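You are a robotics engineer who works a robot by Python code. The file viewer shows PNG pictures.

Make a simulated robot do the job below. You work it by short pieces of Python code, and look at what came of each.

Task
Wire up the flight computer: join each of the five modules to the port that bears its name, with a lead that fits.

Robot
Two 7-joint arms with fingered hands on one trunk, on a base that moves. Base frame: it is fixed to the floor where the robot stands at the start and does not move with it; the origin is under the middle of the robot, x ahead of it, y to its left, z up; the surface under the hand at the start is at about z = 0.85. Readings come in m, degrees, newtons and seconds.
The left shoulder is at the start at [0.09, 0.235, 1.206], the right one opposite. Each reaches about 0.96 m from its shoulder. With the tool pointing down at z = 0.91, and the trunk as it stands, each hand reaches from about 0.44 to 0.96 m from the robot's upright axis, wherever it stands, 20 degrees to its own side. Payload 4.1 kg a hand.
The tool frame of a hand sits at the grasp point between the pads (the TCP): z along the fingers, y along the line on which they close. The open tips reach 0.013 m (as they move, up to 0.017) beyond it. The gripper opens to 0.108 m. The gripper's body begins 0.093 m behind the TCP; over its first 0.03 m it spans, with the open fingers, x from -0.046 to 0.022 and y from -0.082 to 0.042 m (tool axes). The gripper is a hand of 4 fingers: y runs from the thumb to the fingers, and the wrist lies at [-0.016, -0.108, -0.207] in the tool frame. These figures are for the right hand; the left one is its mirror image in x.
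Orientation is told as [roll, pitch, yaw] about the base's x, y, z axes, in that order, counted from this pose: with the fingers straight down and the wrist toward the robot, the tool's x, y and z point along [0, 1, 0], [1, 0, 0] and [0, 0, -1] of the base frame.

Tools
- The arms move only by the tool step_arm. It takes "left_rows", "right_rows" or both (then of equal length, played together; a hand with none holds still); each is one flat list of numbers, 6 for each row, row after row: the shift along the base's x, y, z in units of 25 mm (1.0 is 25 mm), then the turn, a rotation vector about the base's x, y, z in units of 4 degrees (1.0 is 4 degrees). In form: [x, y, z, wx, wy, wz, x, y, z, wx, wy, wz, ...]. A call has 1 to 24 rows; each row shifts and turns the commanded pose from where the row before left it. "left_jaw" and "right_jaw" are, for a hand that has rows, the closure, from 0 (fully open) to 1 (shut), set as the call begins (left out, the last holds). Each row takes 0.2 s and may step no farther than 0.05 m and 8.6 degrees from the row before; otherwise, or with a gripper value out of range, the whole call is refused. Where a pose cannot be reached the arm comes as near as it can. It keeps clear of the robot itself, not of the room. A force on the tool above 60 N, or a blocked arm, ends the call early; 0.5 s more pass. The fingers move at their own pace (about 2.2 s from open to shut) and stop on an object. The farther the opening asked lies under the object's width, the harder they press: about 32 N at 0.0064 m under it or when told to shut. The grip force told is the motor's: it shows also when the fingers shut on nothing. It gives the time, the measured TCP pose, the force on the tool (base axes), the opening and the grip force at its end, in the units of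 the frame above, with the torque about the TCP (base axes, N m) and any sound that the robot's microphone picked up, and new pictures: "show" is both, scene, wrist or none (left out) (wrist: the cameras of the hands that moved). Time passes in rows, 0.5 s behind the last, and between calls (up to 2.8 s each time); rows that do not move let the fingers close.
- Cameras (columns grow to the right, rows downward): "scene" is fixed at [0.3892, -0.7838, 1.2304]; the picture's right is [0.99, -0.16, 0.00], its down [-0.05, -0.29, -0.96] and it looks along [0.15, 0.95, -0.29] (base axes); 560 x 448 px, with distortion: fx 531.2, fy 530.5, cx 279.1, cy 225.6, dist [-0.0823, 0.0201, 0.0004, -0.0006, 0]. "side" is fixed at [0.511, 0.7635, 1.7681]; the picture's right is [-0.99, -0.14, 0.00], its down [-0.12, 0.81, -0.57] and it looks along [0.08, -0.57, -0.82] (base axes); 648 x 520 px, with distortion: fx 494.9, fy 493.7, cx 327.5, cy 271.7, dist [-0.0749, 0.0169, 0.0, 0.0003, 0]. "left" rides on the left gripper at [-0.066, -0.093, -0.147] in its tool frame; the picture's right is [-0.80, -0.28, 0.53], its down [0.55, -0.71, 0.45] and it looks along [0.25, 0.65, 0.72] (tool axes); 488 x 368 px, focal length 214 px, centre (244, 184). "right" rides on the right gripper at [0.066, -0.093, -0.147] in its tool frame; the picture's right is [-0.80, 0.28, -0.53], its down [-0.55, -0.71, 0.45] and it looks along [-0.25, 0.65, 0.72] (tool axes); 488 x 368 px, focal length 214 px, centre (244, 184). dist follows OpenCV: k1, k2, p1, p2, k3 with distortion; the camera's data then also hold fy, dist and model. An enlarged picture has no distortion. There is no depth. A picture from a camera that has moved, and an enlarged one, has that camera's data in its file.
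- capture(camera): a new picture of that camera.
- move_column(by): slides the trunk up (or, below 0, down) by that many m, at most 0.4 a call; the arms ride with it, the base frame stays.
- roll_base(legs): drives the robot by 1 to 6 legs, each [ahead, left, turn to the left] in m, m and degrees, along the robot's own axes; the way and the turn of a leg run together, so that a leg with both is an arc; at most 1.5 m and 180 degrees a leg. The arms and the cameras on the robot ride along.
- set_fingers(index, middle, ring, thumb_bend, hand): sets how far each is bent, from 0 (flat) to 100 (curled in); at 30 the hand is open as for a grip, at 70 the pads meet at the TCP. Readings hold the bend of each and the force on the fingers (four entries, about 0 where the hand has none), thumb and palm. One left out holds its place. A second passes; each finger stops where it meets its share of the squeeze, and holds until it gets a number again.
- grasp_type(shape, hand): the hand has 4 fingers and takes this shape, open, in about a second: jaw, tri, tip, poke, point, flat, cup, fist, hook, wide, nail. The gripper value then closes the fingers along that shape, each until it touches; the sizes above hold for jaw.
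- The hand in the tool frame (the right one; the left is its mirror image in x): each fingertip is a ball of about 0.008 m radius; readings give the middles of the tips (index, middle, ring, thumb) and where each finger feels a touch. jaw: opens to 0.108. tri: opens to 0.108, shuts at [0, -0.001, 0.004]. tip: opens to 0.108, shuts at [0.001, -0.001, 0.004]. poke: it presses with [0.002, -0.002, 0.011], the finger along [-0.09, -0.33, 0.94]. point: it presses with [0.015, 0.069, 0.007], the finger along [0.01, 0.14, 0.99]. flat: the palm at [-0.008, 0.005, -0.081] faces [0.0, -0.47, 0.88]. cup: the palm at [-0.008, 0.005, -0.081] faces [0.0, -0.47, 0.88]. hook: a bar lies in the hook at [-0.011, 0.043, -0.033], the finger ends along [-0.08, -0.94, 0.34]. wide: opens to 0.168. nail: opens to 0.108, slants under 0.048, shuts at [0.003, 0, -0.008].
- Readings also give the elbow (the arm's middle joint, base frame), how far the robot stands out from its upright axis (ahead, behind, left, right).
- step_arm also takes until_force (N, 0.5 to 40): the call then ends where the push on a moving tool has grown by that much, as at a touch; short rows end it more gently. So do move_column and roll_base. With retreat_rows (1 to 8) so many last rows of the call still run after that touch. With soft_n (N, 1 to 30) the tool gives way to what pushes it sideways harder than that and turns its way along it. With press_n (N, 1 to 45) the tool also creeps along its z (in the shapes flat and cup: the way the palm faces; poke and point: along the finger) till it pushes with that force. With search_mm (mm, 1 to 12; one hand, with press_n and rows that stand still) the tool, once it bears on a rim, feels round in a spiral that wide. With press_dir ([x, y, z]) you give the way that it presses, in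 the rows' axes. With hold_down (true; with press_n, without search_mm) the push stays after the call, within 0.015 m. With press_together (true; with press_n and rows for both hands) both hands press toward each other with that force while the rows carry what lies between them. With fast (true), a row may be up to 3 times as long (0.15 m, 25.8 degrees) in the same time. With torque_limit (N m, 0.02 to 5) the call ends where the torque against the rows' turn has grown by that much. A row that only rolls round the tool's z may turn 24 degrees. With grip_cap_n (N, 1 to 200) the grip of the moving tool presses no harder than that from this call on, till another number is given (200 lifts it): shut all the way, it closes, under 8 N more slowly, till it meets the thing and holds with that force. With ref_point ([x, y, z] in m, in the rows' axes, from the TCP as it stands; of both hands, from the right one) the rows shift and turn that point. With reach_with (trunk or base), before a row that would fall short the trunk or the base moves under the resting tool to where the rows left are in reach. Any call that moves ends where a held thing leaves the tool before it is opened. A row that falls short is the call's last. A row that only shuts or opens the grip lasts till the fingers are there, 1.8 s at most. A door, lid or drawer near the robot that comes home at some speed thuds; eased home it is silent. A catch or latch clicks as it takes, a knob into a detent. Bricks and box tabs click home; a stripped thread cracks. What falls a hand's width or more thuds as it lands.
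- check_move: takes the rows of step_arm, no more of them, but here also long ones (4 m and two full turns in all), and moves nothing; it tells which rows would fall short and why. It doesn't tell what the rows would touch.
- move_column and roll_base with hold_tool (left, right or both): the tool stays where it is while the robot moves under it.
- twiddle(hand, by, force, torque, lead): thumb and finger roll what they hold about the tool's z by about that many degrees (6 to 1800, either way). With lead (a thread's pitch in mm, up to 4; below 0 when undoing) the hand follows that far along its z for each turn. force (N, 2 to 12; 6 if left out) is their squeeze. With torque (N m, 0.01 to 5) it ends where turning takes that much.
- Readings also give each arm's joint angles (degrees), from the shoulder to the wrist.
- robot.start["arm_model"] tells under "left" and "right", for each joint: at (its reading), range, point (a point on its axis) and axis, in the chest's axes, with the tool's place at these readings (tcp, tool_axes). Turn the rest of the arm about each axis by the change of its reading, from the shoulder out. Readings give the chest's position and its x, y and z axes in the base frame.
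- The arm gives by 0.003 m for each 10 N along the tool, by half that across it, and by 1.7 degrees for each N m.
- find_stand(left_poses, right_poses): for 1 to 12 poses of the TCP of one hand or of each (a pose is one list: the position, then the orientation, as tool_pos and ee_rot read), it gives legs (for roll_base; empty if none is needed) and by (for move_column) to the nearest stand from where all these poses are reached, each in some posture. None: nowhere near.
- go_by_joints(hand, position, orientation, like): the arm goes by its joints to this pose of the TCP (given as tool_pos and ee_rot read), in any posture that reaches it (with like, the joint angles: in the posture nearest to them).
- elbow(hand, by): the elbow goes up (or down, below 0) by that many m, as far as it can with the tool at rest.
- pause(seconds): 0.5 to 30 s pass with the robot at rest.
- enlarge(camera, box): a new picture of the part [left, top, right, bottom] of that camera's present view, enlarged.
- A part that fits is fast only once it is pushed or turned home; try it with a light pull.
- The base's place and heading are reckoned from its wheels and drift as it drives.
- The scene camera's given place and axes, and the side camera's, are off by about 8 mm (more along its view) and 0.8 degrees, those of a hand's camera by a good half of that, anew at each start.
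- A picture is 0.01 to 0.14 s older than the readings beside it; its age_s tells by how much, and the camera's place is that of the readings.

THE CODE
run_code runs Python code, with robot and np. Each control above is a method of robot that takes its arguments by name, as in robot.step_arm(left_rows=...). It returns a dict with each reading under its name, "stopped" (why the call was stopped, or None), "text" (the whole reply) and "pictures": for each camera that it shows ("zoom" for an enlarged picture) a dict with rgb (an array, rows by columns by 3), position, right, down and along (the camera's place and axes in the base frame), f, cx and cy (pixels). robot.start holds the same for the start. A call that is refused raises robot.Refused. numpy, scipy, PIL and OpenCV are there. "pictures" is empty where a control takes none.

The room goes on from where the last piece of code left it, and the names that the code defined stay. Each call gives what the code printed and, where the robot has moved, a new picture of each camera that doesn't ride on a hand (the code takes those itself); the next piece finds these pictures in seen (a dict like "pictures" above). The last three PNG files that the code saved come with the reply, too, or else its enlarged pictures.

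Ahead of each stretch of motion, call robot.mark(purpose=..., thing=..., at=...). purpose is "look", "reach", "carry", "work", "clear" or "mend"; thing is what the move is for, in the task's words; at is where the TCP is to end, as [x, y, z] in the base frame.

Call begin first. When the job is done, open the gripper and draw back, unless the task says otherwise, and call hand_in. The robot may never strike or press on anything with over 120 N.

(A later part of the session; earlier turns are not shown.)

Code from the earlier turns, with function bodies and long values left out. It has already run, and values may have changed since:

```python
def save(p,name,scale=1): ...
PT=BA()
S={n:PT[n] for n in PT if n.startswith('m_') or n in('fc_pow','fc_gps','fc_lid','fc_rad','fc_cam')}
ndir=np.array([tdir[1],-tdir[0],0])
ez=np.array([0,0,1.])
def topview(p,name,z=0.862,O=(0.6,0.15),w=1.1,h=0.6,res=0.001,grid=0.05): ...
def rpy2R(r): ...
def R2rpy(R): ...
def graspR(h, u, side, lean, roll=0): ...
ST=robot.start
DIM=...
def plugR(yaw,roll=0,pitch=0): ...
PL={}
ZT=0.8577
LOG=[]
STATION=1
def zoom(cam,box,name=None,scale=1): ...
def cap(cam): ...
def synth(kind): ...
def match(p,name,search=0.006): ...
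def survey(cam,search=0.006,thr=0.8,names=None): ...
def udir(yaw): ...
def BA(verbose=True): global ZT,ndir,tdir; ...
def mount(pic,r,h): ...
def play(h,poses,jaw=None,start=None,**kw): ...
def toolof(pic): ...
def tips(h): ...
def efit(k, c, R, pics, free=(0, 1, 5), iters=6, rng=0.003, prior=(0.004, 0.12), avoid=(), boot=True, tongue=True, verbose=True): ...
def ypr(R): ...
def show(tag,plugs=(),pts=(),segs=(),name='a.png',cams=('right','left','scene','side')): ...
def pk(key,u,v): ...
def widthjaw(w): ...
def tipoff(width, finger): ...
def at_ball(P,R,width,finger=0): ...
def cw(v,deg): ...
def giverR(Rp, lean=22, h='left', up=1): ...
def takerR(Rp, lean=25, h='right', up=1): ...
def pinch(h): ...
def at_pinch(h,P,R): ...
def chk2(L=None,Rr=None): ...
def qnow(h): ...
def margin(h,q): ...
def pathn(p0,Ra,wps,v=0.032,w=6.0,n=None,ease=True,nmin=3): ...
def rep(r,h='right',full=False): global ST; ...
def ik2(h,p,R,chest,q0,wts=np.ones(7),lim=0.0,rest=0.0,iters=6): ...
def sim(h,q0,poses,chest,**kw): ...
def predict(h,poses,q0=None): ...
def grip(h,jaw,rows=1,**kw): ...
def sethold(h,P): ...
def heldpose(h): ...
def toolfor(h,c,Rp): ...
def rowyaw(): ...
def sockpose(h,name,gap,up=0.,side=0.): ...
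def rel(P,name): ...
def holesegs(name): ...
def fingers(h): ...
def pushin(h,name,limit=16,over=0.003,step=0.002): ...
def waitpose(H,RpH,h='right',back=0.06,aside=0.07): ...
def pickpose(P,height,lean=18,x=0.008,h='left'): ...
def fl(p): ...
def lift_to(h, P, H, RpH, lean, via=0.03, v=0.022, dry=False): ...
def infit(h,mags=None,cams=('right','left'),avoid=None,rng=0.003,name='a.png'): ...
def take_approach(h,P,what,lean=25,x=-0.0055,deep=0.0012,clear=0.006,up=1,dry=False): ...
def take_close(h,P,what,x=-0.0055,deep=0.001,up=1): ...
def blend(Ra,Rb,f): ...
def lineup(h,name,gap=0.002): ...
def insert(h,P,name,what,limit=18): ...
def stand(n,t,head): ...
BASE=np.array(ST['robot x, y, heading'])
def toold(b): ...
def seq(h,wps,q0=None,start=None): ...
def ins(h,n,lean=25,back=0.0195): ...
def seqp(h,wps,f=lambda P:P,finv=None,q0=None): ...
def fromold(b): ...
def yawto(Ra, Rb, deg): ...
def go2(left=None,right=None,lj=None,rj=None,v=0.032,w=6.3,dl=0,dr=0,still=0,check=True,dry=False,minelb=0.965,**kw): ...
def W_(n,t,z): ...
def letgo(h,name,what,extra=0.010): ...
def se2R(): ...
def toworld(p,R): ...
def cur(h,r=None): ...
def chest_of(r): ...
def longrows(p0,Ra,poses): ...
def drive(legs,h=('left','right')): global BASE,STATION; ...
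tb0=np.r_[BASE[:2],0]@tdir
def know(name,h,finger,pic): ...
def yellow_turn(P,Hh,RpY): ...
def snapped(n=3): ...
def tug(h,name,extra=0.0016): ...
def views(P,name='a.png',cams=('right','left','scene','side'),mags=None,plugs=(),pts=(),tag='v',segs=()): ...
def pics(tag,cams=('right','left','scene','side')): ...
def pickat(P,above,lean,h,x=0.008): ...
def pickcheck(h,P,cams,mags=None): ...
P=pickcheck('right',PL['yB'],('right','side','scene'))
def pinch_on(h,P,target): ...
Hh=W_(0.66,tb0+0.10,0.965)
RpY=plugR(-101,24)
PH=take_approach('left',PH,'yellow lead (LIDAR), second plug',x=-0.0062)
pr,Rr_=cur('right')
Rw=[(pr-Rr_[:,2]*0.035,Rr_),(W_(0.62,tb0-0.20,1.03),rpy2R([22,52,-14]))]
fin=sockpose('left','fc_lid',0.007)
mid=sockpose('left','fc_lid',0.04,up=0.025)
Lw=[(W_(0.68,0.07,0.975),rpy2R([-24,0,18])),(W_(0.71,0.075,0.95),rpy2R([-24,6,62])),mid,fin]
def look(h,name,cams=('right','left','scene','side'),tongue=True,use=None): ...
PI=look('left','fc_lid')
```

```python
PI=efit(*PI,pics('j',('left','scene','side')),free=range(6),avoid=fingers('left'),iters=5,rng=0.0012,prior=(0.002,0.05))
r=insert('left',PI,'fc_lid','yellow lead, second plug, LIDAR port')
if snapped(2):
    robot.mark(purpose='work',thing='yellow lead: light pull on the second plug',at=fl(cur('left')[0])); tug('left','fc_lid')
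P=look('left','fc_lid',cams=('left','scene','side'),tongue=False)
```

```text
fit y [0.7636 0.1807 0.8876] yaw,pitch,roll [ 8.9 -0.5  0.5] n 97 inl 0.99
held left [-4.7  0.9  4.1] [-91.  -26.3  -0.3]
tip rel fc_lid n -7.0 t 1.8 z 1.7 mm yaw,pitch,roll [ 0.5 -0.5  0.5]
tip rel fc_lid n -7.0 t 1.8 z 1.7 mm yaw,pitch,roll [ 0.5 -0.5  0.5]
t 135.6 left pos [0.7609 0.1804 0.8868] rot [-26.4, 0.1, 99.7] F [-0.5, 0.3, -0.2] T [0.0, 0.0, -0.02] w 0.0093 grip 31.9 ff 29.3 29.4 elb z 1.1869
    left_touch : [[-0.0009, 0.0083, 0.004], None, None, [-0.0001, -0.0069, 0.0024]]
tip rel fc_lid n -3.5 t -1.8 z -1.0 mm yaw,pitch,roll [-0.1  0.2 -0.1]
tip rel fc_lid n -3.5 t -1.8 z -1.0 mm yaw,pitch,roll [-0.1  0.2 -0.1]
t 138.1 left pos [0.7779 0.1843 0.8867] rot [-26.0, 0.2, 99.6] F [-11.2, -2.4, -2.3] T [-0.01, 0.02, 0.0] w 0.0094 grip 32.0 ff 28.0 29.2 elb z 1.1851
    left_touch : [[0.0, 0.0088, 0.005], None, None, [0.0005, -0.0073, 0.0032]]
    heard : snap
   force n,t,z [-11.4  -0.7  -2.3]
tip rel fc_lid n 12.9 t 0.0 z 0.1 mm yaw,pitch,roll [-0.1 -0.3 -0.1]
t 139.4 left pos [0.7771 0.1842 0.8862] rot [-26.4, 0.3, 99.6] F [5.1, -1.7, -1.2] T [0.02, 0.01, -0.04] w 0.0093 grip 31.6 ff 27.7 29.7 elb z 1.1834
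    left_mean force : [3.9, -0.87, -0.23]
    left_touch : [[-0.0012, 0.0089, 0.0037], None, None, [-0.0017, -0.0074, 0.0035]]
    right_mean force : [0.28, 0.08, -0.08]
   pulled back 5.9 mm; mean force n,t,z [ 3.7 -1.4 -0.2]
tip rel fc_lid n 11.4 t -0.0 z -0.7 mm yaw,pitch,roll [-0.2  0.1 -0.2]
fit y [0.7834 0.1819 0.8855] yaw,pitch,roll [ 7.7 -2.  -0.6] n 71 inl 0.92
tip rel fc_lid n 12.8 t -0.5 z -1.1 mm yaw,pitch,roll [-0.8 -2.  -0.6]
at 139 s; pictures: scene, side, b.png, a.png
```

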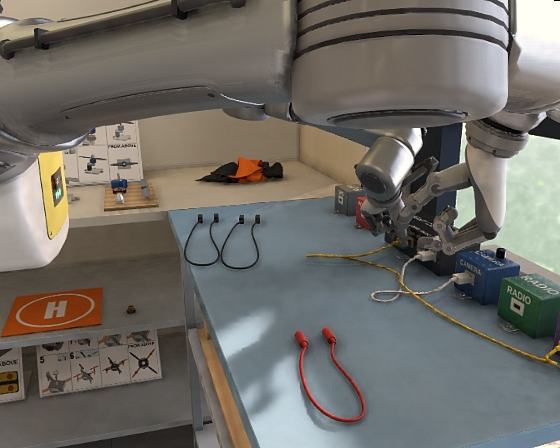

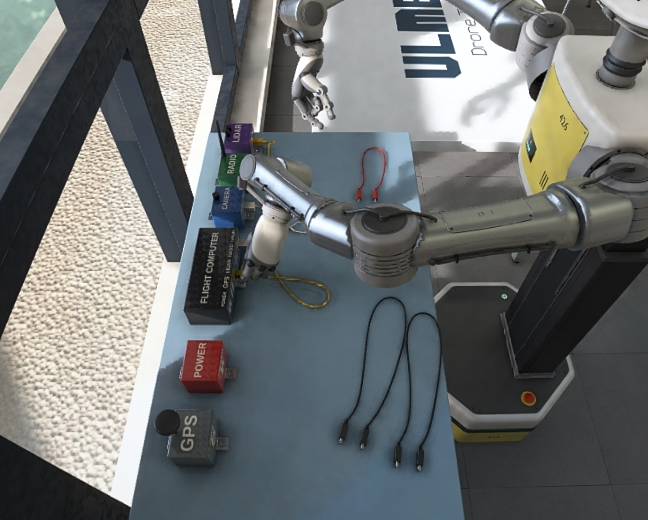

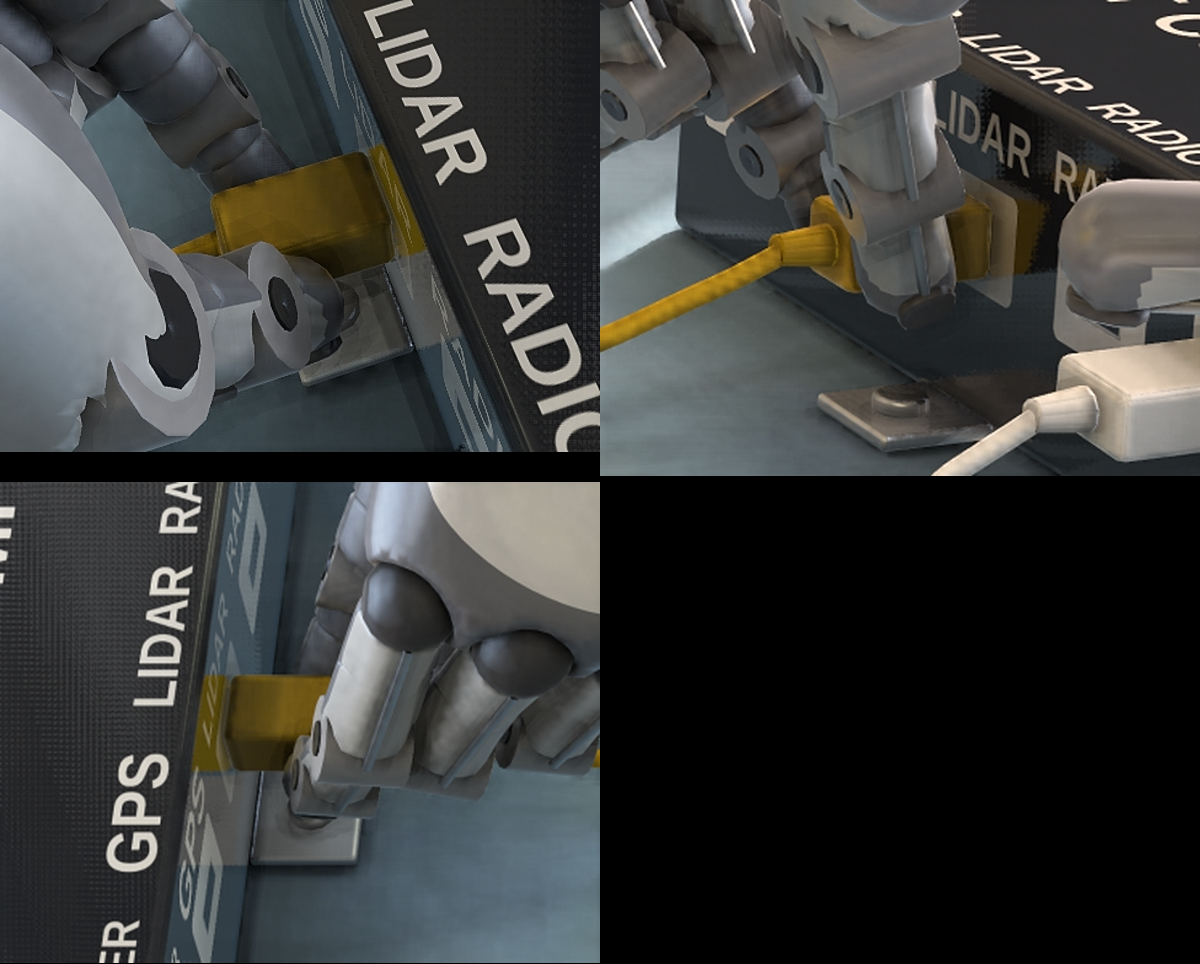

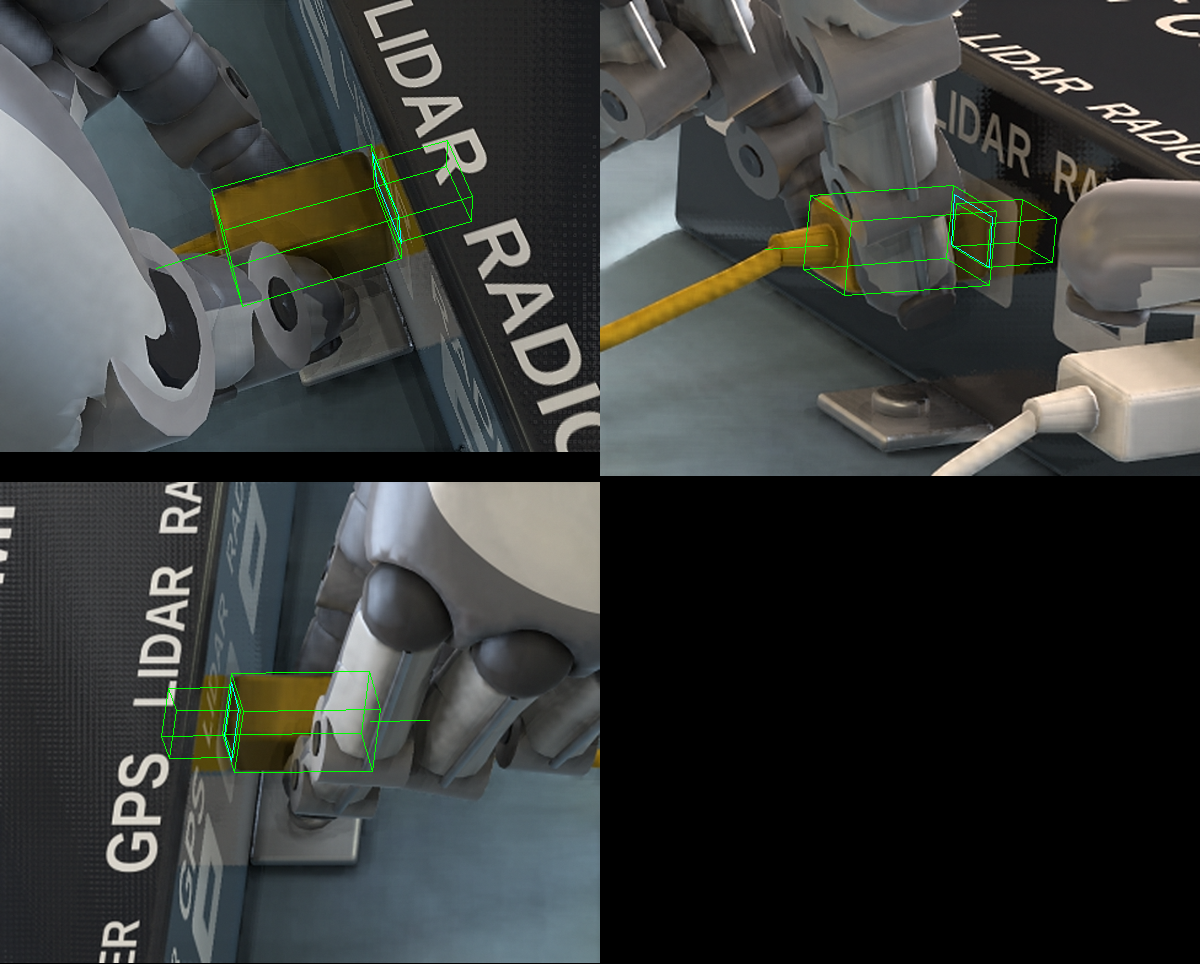

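```python
import inspect, types
names=[k for k,v in globals().items() if isinstance(v,types.FunctionType) and not k.startswith('_')]
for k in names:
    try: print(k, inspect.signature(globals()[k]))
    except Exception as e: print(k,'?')
print(cur('left'),cur('right'),BASE,tb0,STATION)
print(PT); print(DIM); print(S)
```

```text
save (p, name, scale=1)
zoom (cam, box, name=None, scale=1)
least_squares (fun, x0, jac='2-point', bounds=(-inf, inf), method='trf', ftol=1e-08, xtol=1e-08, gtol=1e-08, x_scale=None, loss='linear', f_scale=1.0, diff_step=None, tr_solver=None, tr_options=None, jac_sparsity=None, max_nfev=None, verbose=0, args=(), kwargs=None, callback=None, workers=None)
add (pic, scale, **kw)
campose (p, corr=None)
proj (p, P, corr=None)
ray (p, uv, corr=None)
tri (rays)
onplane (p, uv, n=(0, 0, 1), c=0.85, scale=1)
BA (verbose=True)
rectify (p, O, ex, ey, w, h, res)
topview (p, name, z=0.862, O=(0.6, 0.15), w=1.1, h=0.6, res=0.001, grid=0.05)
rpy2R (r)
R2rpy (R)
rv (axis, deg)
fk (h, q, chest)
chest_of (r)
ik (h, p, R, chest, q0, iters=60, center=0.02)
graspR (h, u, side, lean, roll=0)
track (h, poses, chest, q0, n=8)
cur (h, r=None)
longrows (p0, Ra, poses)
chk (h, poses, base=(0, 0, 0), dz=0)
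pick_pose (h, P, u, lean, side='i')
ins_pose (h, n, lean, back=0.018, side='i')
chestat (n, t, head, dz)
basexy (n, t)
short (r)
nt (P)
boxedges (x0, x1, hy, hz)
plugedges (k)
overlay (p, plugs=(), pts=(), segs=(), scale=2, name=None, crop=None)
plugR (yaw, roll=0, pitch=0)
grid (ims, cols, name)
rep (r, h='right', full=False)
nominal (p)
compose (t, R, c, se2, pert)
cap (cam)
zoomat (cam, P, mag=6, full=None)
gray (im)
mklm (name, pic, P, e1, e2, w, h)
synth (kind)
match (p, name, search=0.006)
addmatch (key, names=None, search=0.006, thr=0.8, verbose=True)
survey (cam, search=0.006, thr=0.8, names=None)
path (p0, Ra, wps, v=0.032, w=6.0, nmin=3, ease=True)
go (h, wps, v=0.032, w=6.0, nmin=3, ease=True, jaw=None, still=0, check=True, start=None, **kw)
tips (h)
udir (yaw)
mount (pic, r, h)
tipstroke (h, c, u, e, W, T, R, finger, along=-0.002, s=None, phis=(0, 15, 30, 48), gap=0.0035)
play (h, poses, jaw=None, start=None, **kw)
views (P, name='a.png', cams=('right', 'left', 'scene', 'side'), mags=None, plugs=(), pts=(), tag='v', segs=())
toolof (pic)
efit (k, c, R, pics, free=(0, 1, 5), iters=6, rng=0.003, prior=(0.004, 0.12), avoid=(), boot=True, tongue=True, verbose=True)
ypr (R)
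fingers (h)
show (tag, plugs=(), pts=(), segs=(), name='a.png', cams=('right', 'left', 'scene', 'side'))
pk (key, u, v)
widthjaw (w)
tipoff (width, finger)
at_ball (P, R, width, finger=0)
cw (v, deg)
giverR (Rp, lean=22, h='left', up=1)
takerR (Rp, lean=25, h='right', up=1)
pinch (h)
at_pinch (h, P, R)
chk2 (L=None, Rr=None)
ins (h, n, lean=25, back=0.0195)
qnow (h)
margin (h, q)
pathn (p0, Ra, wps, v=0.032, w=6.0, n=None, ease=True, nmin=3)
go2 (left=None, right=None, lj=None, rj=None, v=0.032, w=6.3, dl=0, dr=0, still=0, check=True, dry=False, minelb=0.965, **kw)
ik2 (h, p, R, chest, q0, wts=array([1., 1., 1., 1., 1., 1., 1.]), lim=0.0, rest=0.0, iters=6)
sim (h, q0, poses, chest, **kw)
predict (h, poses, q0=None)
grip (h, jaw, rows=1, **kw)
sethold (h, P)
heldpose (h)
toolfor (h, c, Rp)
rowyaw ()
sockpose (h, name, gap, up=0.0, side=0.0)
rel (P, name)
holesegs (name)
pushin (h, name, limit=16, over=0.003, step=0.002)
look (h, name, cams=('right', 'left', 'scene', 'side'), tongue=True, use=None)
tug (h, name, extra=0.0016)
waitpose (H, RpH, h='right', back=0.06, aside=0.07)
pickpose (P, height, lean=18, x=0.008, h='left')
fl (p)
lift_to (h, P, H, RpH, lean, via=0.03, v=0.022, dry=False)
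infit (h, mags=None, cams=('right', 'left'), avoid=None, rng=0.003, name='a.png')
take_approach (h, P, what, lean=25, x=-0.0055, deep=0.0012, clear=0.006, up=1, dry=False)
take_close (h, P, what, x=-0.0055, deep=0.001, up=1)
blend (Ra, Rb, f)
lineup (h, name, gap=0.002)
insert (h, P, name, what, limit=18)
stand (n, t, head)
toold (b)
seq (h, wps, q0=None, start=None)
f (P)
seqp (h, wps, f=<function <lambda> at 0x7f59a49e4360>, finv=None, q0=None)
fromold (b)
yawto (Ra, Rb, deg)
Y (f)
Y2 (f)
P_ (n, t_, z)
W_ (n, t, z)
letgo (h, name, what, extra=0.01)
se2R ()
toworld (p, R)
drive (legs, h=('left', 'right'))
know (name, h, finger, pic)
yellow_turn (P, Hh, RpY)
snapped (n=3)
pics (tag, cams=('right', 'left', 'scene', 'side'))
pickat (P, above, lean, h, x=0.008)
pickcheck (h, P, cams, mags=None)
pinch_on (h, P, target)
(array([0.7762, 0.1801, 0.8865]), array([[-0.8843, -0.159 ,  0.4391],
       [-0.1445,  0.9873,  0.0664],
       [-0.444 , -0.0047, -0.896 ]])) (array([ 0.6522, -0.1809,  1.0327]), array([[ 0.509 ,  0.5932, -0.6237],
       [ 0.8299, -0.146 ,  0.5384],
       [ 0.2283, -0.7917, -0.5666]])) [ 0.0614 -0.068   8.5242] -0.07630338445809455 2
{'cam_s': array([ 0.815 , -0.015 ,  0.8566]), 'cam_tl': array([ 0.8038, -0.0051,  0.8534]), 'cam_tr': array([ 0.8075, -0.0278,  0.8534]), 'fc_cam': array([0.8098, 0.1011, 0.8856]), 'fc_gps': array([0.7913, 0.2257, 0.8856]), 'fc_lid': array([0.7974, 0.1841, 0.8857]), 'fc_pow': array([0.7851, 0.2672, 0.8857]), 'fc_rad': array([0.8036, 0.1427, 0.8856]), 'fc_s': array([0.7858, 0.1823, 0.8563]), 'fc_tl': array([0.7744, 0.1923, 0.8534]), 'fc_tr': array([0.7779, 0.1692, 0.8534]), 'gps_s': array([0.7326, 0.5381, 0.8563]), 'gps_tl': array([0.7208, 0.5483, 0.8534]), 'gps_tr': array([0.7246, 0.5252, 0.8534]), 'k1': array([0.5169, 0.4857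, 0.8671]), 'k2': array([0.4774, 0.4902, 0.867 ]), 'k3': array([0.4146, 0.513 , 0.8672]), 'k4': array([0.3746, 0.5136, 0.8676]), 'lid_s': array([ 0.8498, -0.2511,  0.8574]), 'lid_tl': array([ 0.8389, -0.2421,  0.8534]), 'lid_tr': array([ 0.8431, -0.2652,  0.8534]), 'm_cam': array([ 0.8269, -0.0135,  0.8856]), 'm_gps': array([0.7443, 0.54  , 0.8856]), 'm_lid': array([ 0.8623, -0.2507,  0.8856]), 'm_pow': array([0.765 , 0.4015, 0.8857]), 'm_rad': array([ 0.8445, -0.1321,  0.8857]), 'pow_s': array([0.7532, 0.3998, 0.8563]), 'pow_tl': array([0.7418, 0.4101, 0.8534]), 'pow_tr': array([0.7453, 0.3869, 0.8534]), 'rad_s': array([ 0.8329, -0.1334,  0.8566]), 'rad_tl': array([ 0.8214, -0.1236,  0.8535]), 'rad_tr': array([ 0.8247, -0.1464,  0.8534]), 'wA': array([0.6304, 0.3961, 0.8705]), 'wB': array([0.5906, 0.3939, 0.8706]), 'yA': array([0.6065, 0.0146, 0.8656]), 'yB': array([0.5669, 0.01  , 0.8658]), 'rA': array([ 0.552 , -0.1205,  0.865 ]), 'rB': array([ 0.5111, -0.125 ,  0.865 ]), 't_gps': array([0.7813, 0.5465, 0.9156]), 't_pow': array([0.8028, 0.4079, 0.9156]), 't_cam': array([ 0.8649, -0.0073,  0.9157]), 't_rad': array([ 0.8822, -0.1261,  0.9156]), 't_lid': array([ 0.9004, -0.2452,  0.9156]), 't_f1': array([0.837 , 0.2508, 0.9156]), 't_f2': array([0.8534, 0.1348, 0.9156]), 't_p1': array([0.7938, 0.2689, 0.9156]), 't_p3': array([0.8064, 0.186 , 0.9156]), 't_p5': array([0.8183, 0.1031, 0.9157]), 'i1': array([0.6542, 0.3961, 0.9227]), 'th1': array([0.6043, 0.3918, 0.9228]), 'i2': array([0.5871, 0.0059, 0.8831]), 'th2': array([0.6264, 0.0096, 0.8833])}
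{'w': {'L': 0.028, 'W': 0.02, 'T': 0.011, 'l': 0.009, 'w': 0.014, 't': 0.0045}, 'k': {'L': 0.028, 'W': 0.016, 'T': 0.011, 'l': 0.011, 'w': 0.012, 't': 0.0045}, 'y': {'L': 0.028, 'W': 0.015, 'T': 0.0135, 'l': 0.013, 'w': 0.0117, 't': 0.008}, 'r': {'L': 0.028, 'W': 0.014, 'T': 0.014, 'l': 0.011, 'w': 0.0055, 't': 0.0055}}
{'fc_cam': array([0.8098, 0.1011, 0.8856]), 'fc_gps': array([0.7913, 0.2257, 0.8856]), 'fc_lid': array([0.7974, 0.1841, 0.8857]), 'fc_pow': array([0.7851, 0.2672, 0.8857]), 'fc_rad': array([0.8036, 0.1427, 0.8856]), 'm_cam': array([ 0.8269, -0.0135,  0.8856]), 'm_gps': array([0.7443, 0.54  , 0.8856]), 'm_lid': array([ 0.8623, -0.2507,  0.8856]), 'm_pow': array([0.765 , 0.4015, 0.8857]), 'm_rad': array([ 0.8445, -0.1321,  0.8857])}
at 139 s; pictures: none, as the robot has not moved
```

```python
ps=cap('side'); pc=cap('scene')
a=zoom('side',[0,0,648,520],None) if False else None
save(ps,'a.png',2); save(pc,'b.png',2)
topview(ps,'c.png',O=(0.62,0.15),w=1.2,h=0.7,res=0.001)
print(ST['left_joint angles'],ST['right_joint angles'])
```

```text
[83.0, 29.7, -85.0, 68.5, -127.5, 96.4, -23.1] [80.6, 70.5, -81.7, 88.0, -60.1, 74.4, -113.2]
at 139 s; pictures: a.png, b.png, c.png
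```

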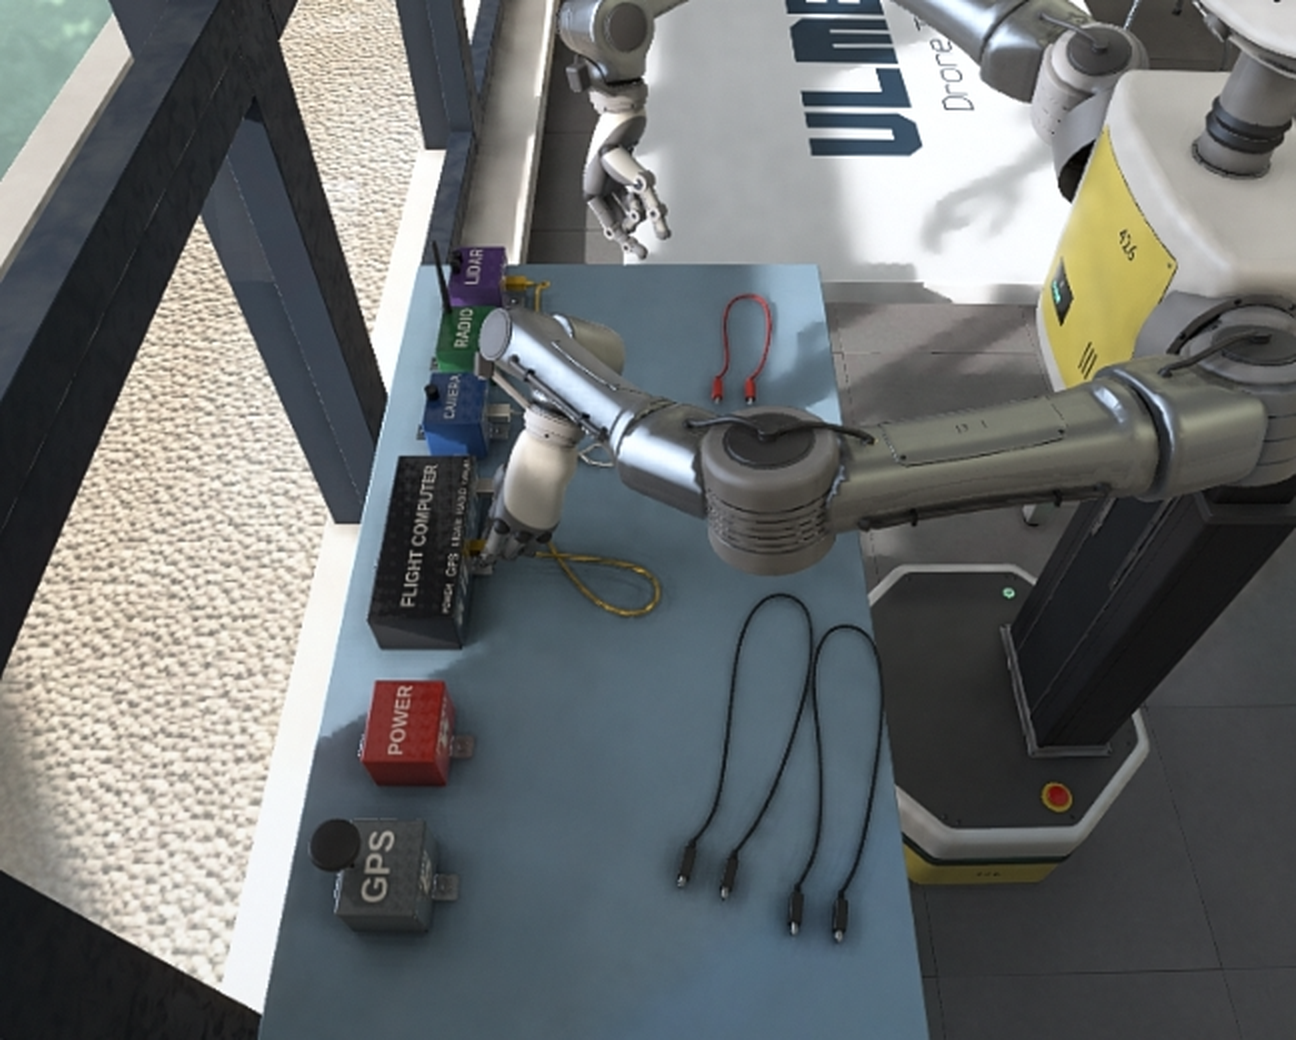

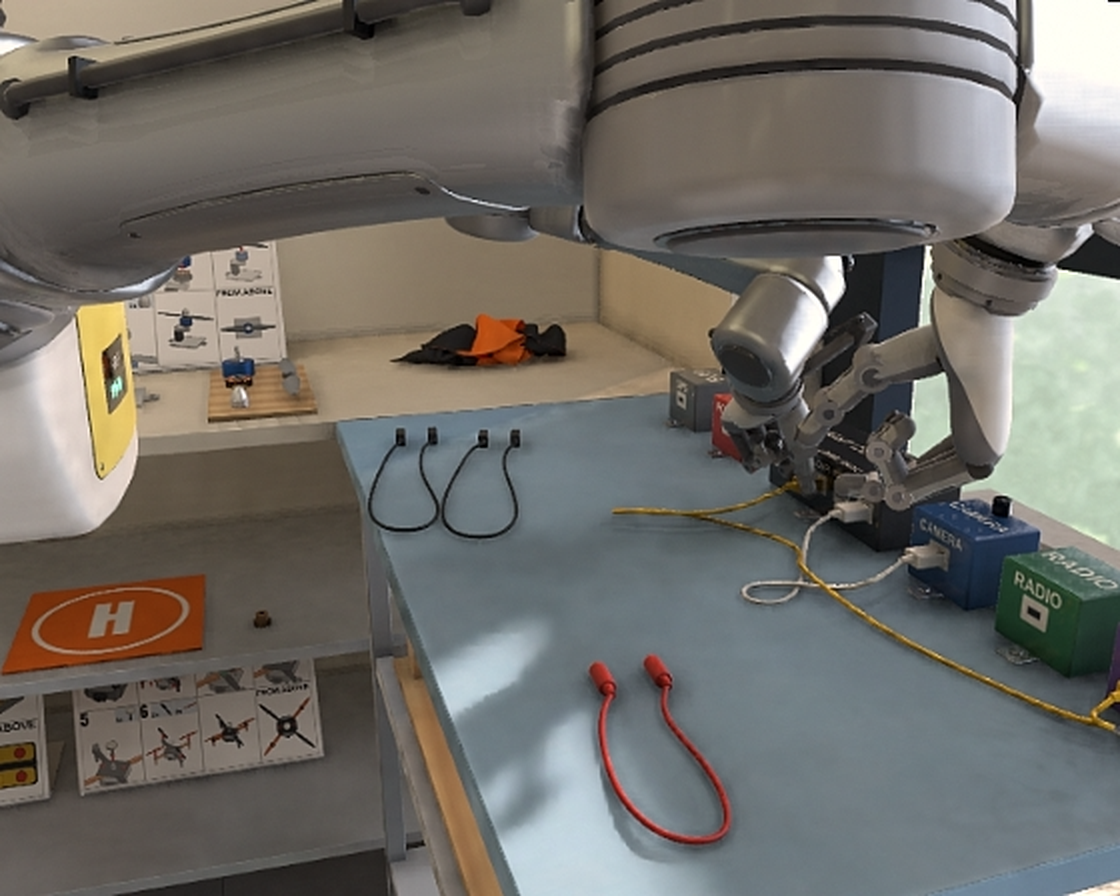

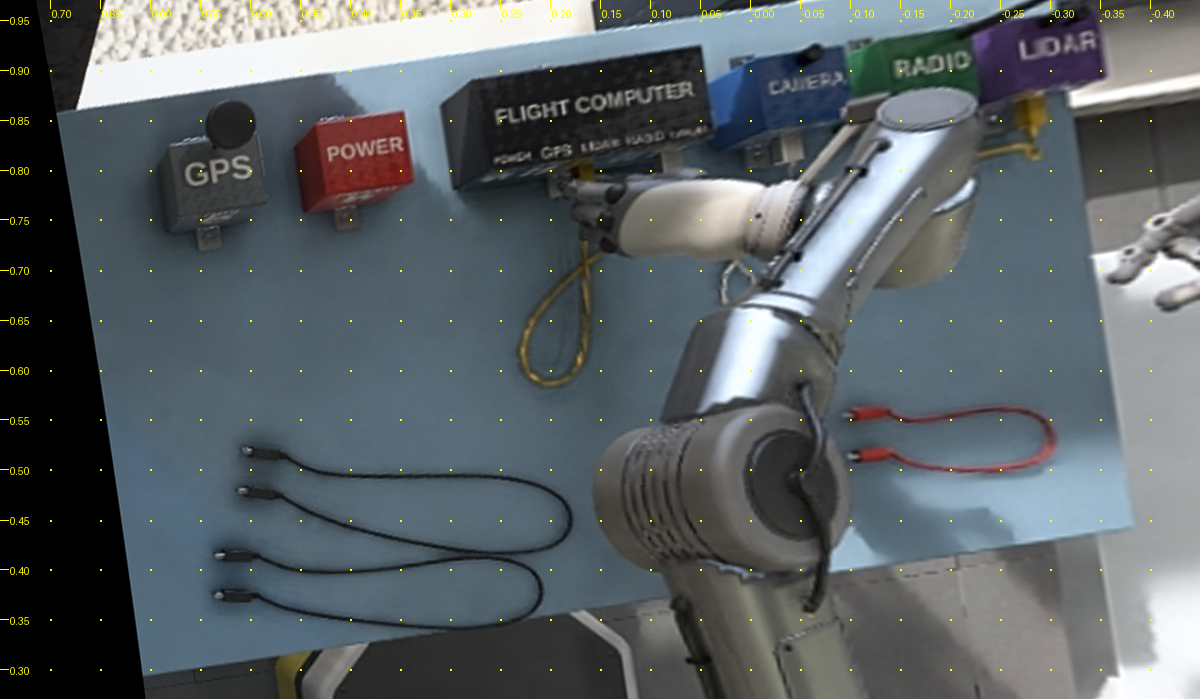

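```python
tp=tips('right'); print(np.array(ST['right_fingertips']))
views(tp[[0,3]].mean(0),tag='f',mags={'right':3.5,'scene':8,'side':8,'left':6},cams=('right','scene','side'),name='a.png')
c=(PT['rA']+PT['rB'])/2
views(c,tag='v',mags={'right':6,'scene':7,'side':8,'left':6},name='b.png')
for r in LOG:
    for h in('left','right'):
        ff=r.get(h+'_finger forces')
        if ff and r[h+'_tool_pos'][2]<0.88:
            p,R=np.array(r[h+'_tool_pos']),rpy2R(r[h+'_ee_rot']); b=p+np.array(r[h+'_fingertips'])[[0,3]]@R.T
            print(r['clock'],h,'ballz',np.round((b[:,2]-0.8507)*1000,1),'rot',r[h+'_ee_rot'],'w',r[h+'_width'],'F',r[h+'_contact_force'],'ff',ff[0],ff[4])
```

```text
[[ 0.      0.0206  0.004 ]
 [-0.0095 -0.0034 -0.0521]
 [-0.027  -0.0081 -0.0596]
 [-0.0011 -0.0224  0.0032]]
no view left
9.4 right ballz [25.2 25.2] rot [20.2, 0.1, 3.5] w 0.0355 F [0.8, 0.5, -0.9] ff 0.0 0.0
15.6 right ballz [20.2 22.5] rot [19.9, 0.3, -1.5] w 0.0263 F [0.2, -0.5, 0.7] ff 0.0 0.0
16.5 right ballz [20.6 22.9] rot [19.9, 0.3, -1.5] w 0.0263 F [0.2, -0.2, 0.2] ff 0.0 0.1
22.3 left ballz [10.7 11.1] rot [-19.6, 0.0, -4.4] w 0.0215 F [0.3, -0.2, 2.3] ff 0.0 1.3
24.0 left ballz [10.3 12. ] rot [-19.5, -0.1, -4.3] w 0.0063 F [0.0, 0.1, 0.1] ff 29.7 29.7
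51.3 left ballz [13.3 14.4] rot [-18.0, 0.0, 12.3] w 0.0252 F [-0.1, -0.6, 0.1] ff 0.0 0.1
52.2 left ballz [14.4 14.6] rot [-18.0, -0.1, 12.4] w 0.0076 F [-0.1, 0.3, 0.4] ff 1.4 1.2
84.4 left ballz [11.1 12.2] rot [-13.0, 0.0, -172.8] w 0.0244 F [0.5, 0.3, -0.1] ff 0.0 0.0
85.9 left ballz [10.3 13.8] rot [-13.0, 0.1, -172.8] w 0.0086 F [0.1, 0.1, 0.4] ff 29.3 29.3
118.2 right ballz [13.3 13.8] rot [12.9, 0.2, 12.3] w 0.0252 F [0.7, -0.7, 0.3] ff 0.0 0.1
119.7 right ballz [10.4 13.9] rot [12.9, 0.2, 12.3] w 0.006 F [-0.1, 0.2, -0.2] ff 30.2 30.1
at 139 s; pictures: a.png, b.png
```

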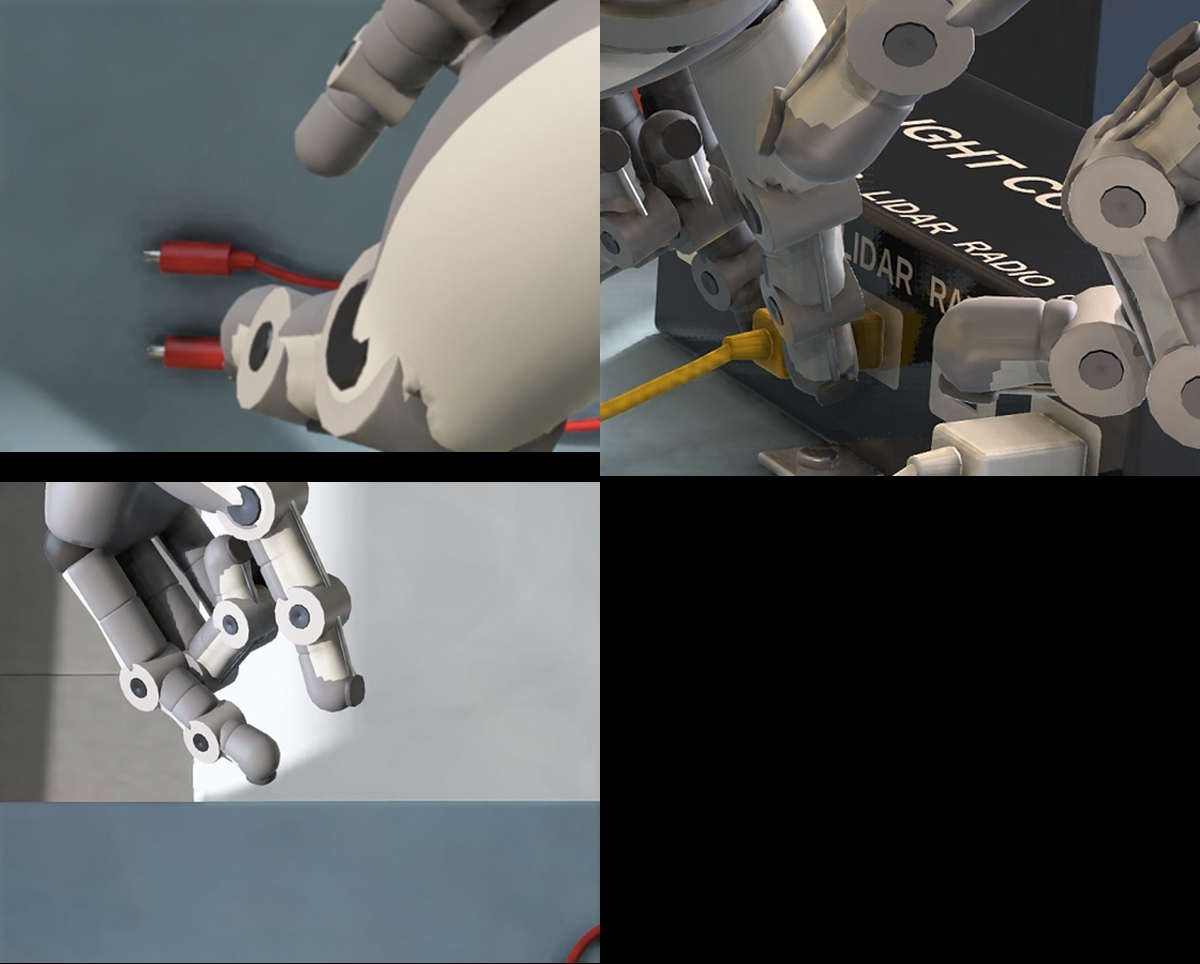

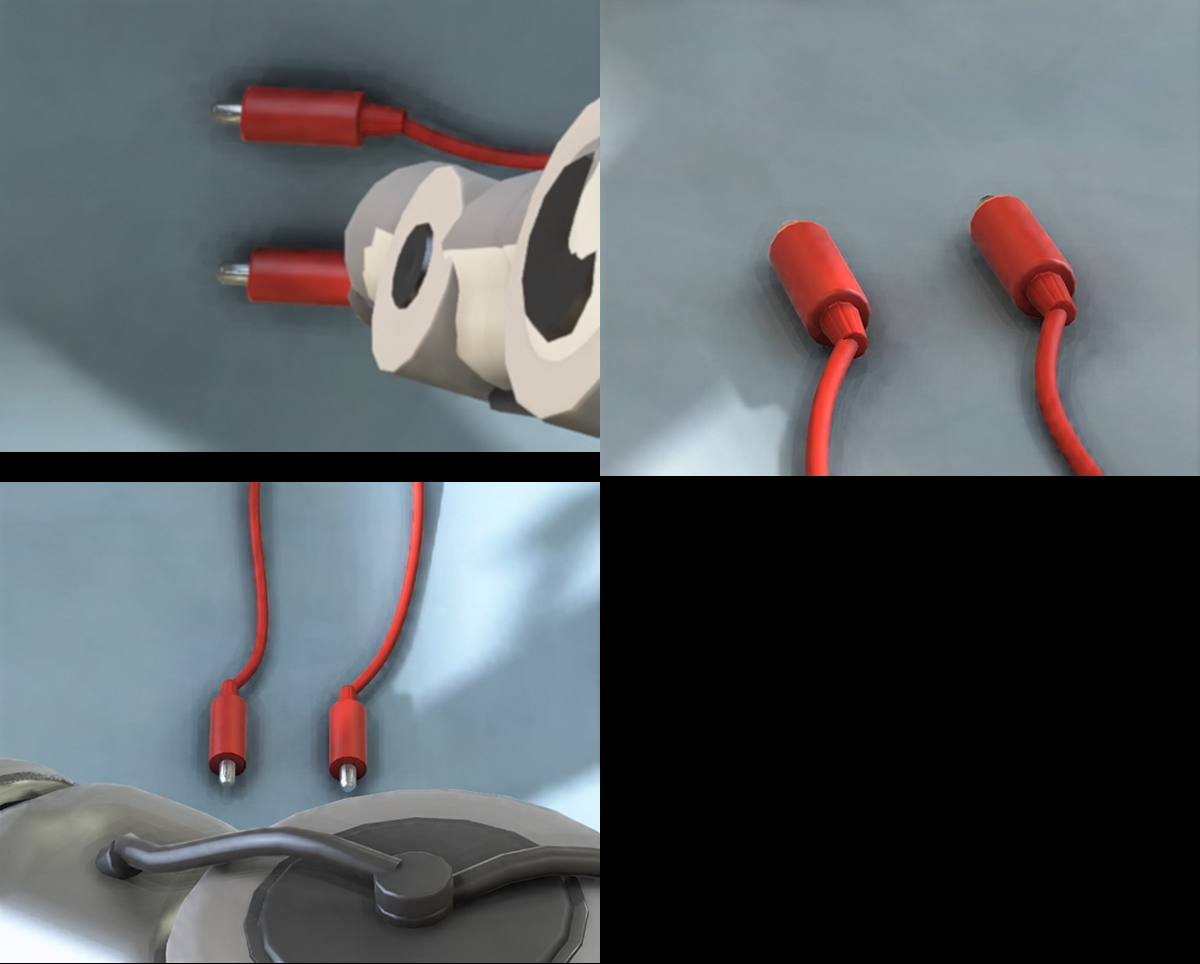

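```python
for n in('rA','rB'):
    c=PT[n].copy(); c[2]=ZT+0.0075
    views(c,tag='v',mags={'right':6,'scene':10,'side':12},cams=('right','scene','side'))
    PL[n]=efit('r',c,plugR(98,0),pics('v') if n=='rA' else pics('v',('scene','side')),free=(0,1,2,5),rng=0.004,iters=8)
    show('v',[PL[n]],name='a.png' if n=='rA' else 'b.png')
def redpick(P,h,lean=22,x=-0.0045,hb=0.0105):
    k,c,Rp=P; u=Rp[:,0].copy(); u[2]=0; R=graspR(h,u,'i',lean); q=c+u*x; q[2]=c[2]-0.007+hb
    return at_pinch(h,q,R)
gp=redpick(PL['rA'],'right'); print(gp[0],R2rpy(gp[1]))
pl,Rl=cur('left')
Lpark=(W_(0.62,tb0+0.31,1.01),rpy2R([0,-5,-15]))
Yf=yawto(Rl,Lpark[1],-115)
Lw=[(pl-Rl[:,2]*0.04,Rl),(W_(0.68,0.10,0.975),Yf(0.4)),Lpark]
Rw=[(gp[0]+0.04*ez,gp[1]),(gp[0]+0.004*ez,gp[1])]
_=go2(Lw,Rw,v=dict(left=[0.018,0.03,0.03],right=[0.028,0.011]),dry=True)
```

```text
fit r [ 0.5556 -0.1193  0.8579] yaw,pitch,roll [96.6 -0.   0. ] n 123 inl 0.79
fit r [ 0.5146 -0.1229  0.8577] yaw,pitch,roll [96.4 -0.   0. ] n 85 inl 0.81
[ 0.5569 -0.1246  0.8652] [22.      0.      6.5851]
   predict left 23 [  93.   92. -102.  112.  -92.   30. -160.] elb 1.188 err 0.0 margin 12
   predict right 23 [  70.   66.  -85.  133. -148.   57.  -69.] elb 1.196 err 0.0 margin 10
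at 139 s; pictures: scene, side, a.png, b.png
```

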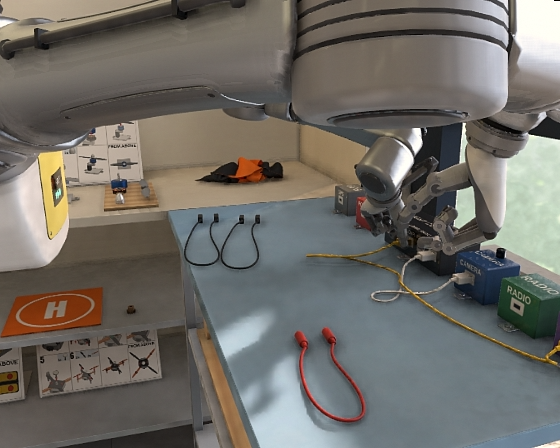

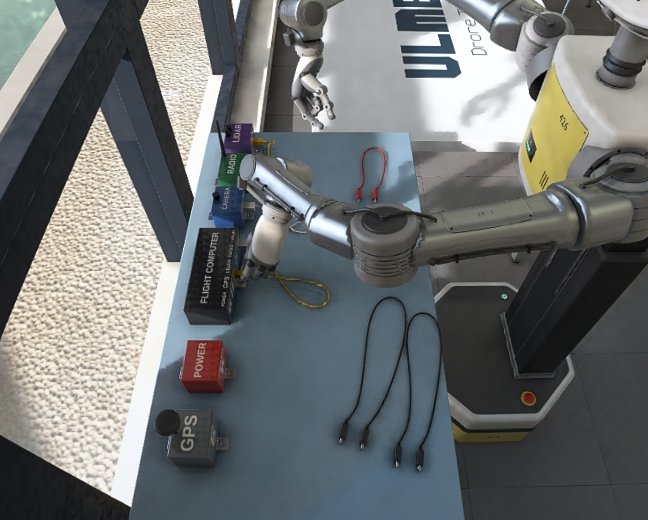

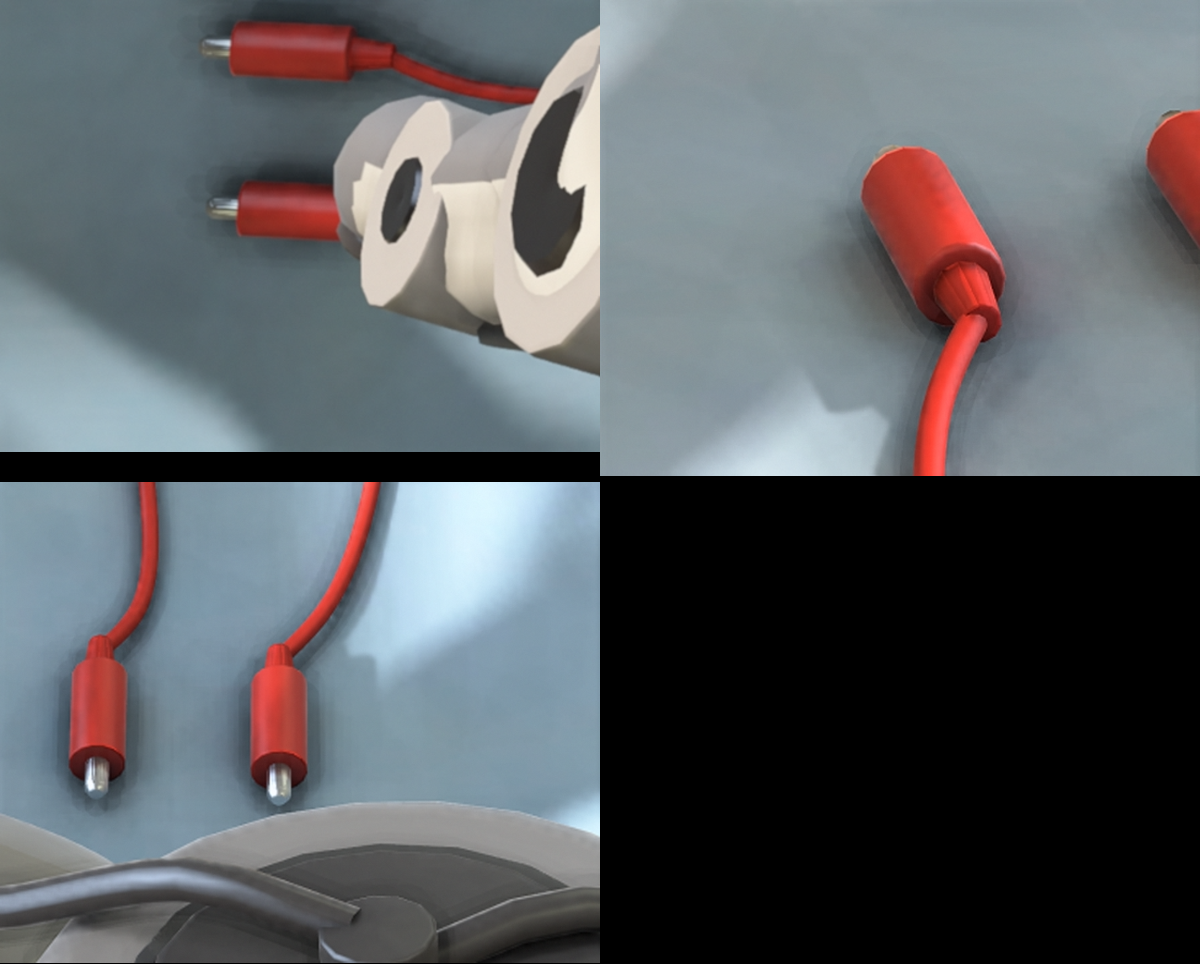

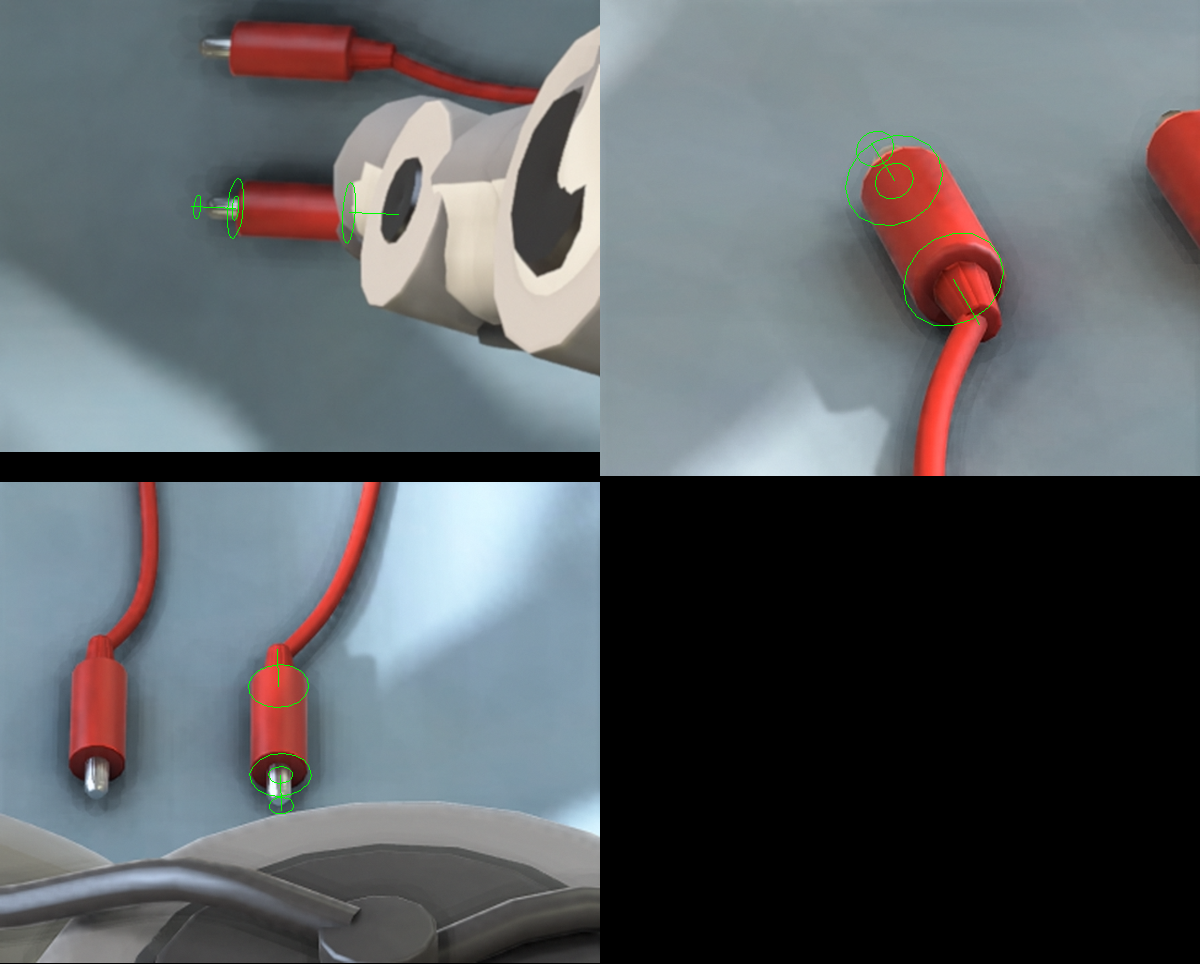

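```python
c=PL['rA'][1]
views(c,tag='v',mags={'right':9,'scene':14,'side':16},cams=('right','scene','side'))
for W in(0.0125,0.013,0.0135,0.014):
    for L in(0.026,0.027,0.028):
        DIM['r'].update(W=W,T=W,L=L,l=0.009); print(W,L,end=' '); P=efit(*PL['rA'],pics('v'),free=(0,1,2,5),rng=0.0015,iters=6)
DIM['r'].update(W=0.013,T=0.013,L=0.028,l=0.009)
P=efit(*PL['rA'],pics('v'),free=(0,1,2,5),rng=0.002,iters=6); show('v',[P],name='a.png')
```

```text
0.0125 0.026 fit r [ 0.5561 -0.1202  0.8585] yaw,pitch,roll [95.2 -0.   0. ] n 132 inl 0.91
0.0125 0.027 fit r [ 0.5561 -0.1204  0.8584] yaw,pitch,roll [95.3 -0.   0. ] n 136 inl 0.90
0.0125 0.028 fit r [ 0.5561 -0.1194  0.8584] yaw,pitch,roll [95.1 -0.   0. ] n 137 inl 0.91
0.013 0.026 fit r [ 0.5561 -0.1202  0.8585] yaw,pitch,roll [95.3 -0.   0. ] n 134 inl 0.90
0.013 0.027 fit r [ 0.5562 -0.1204  0.8583] yaw,pitch,roll [95.2 -0.   0. ] n 137 inl 0.88
0.013 0.028 fit r [ 0.5561 -0.1193  0.8585] yaw,pitch,roll [95.3 -0.   0. ] n 131 inl 0.92
0.0135 0.026 fit r [ 0.5561 -0.1201  0.8582] yaw,pitch,roll [95.3 -0.   0. ] n 137 inl 0.80
0.0135 0.027 fit r [ 0.5561 -0.1202  0.858 ] yaw,pitch,roll [95.5 -0.   0. ] n 137 inl 0.79
0.0135 0.028 fit r [ 0.5561 -0.1192  0.8585] yaw,pitch,roll [95.2 -0.   0. ] n 129 inl 0.97
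0.014 0.026 fit r [ 0.556  -0.1201  0.8577] yaw,pitch,roll [95.8 -0.   0. ] n 136 inl 0.73
0.014 0.027 fit r [ 0.556  -0.1205  0.8574] yaw,pitch,roll [95.3 -0.   0. ] n 136 inl 0.75
0.014 0.028 fit r [ 0.5556 -0.1189  0.858 ] yaw,pitch,roll [97.1 -0.   0. ] n 128 inl 0.73
fit r [ 0.5562 -0.1209  0.8584] yaw,pitch,roll [95.2 -0.   0. ] n 140 inl 0.85
at 139 s; pictures: a.png
```

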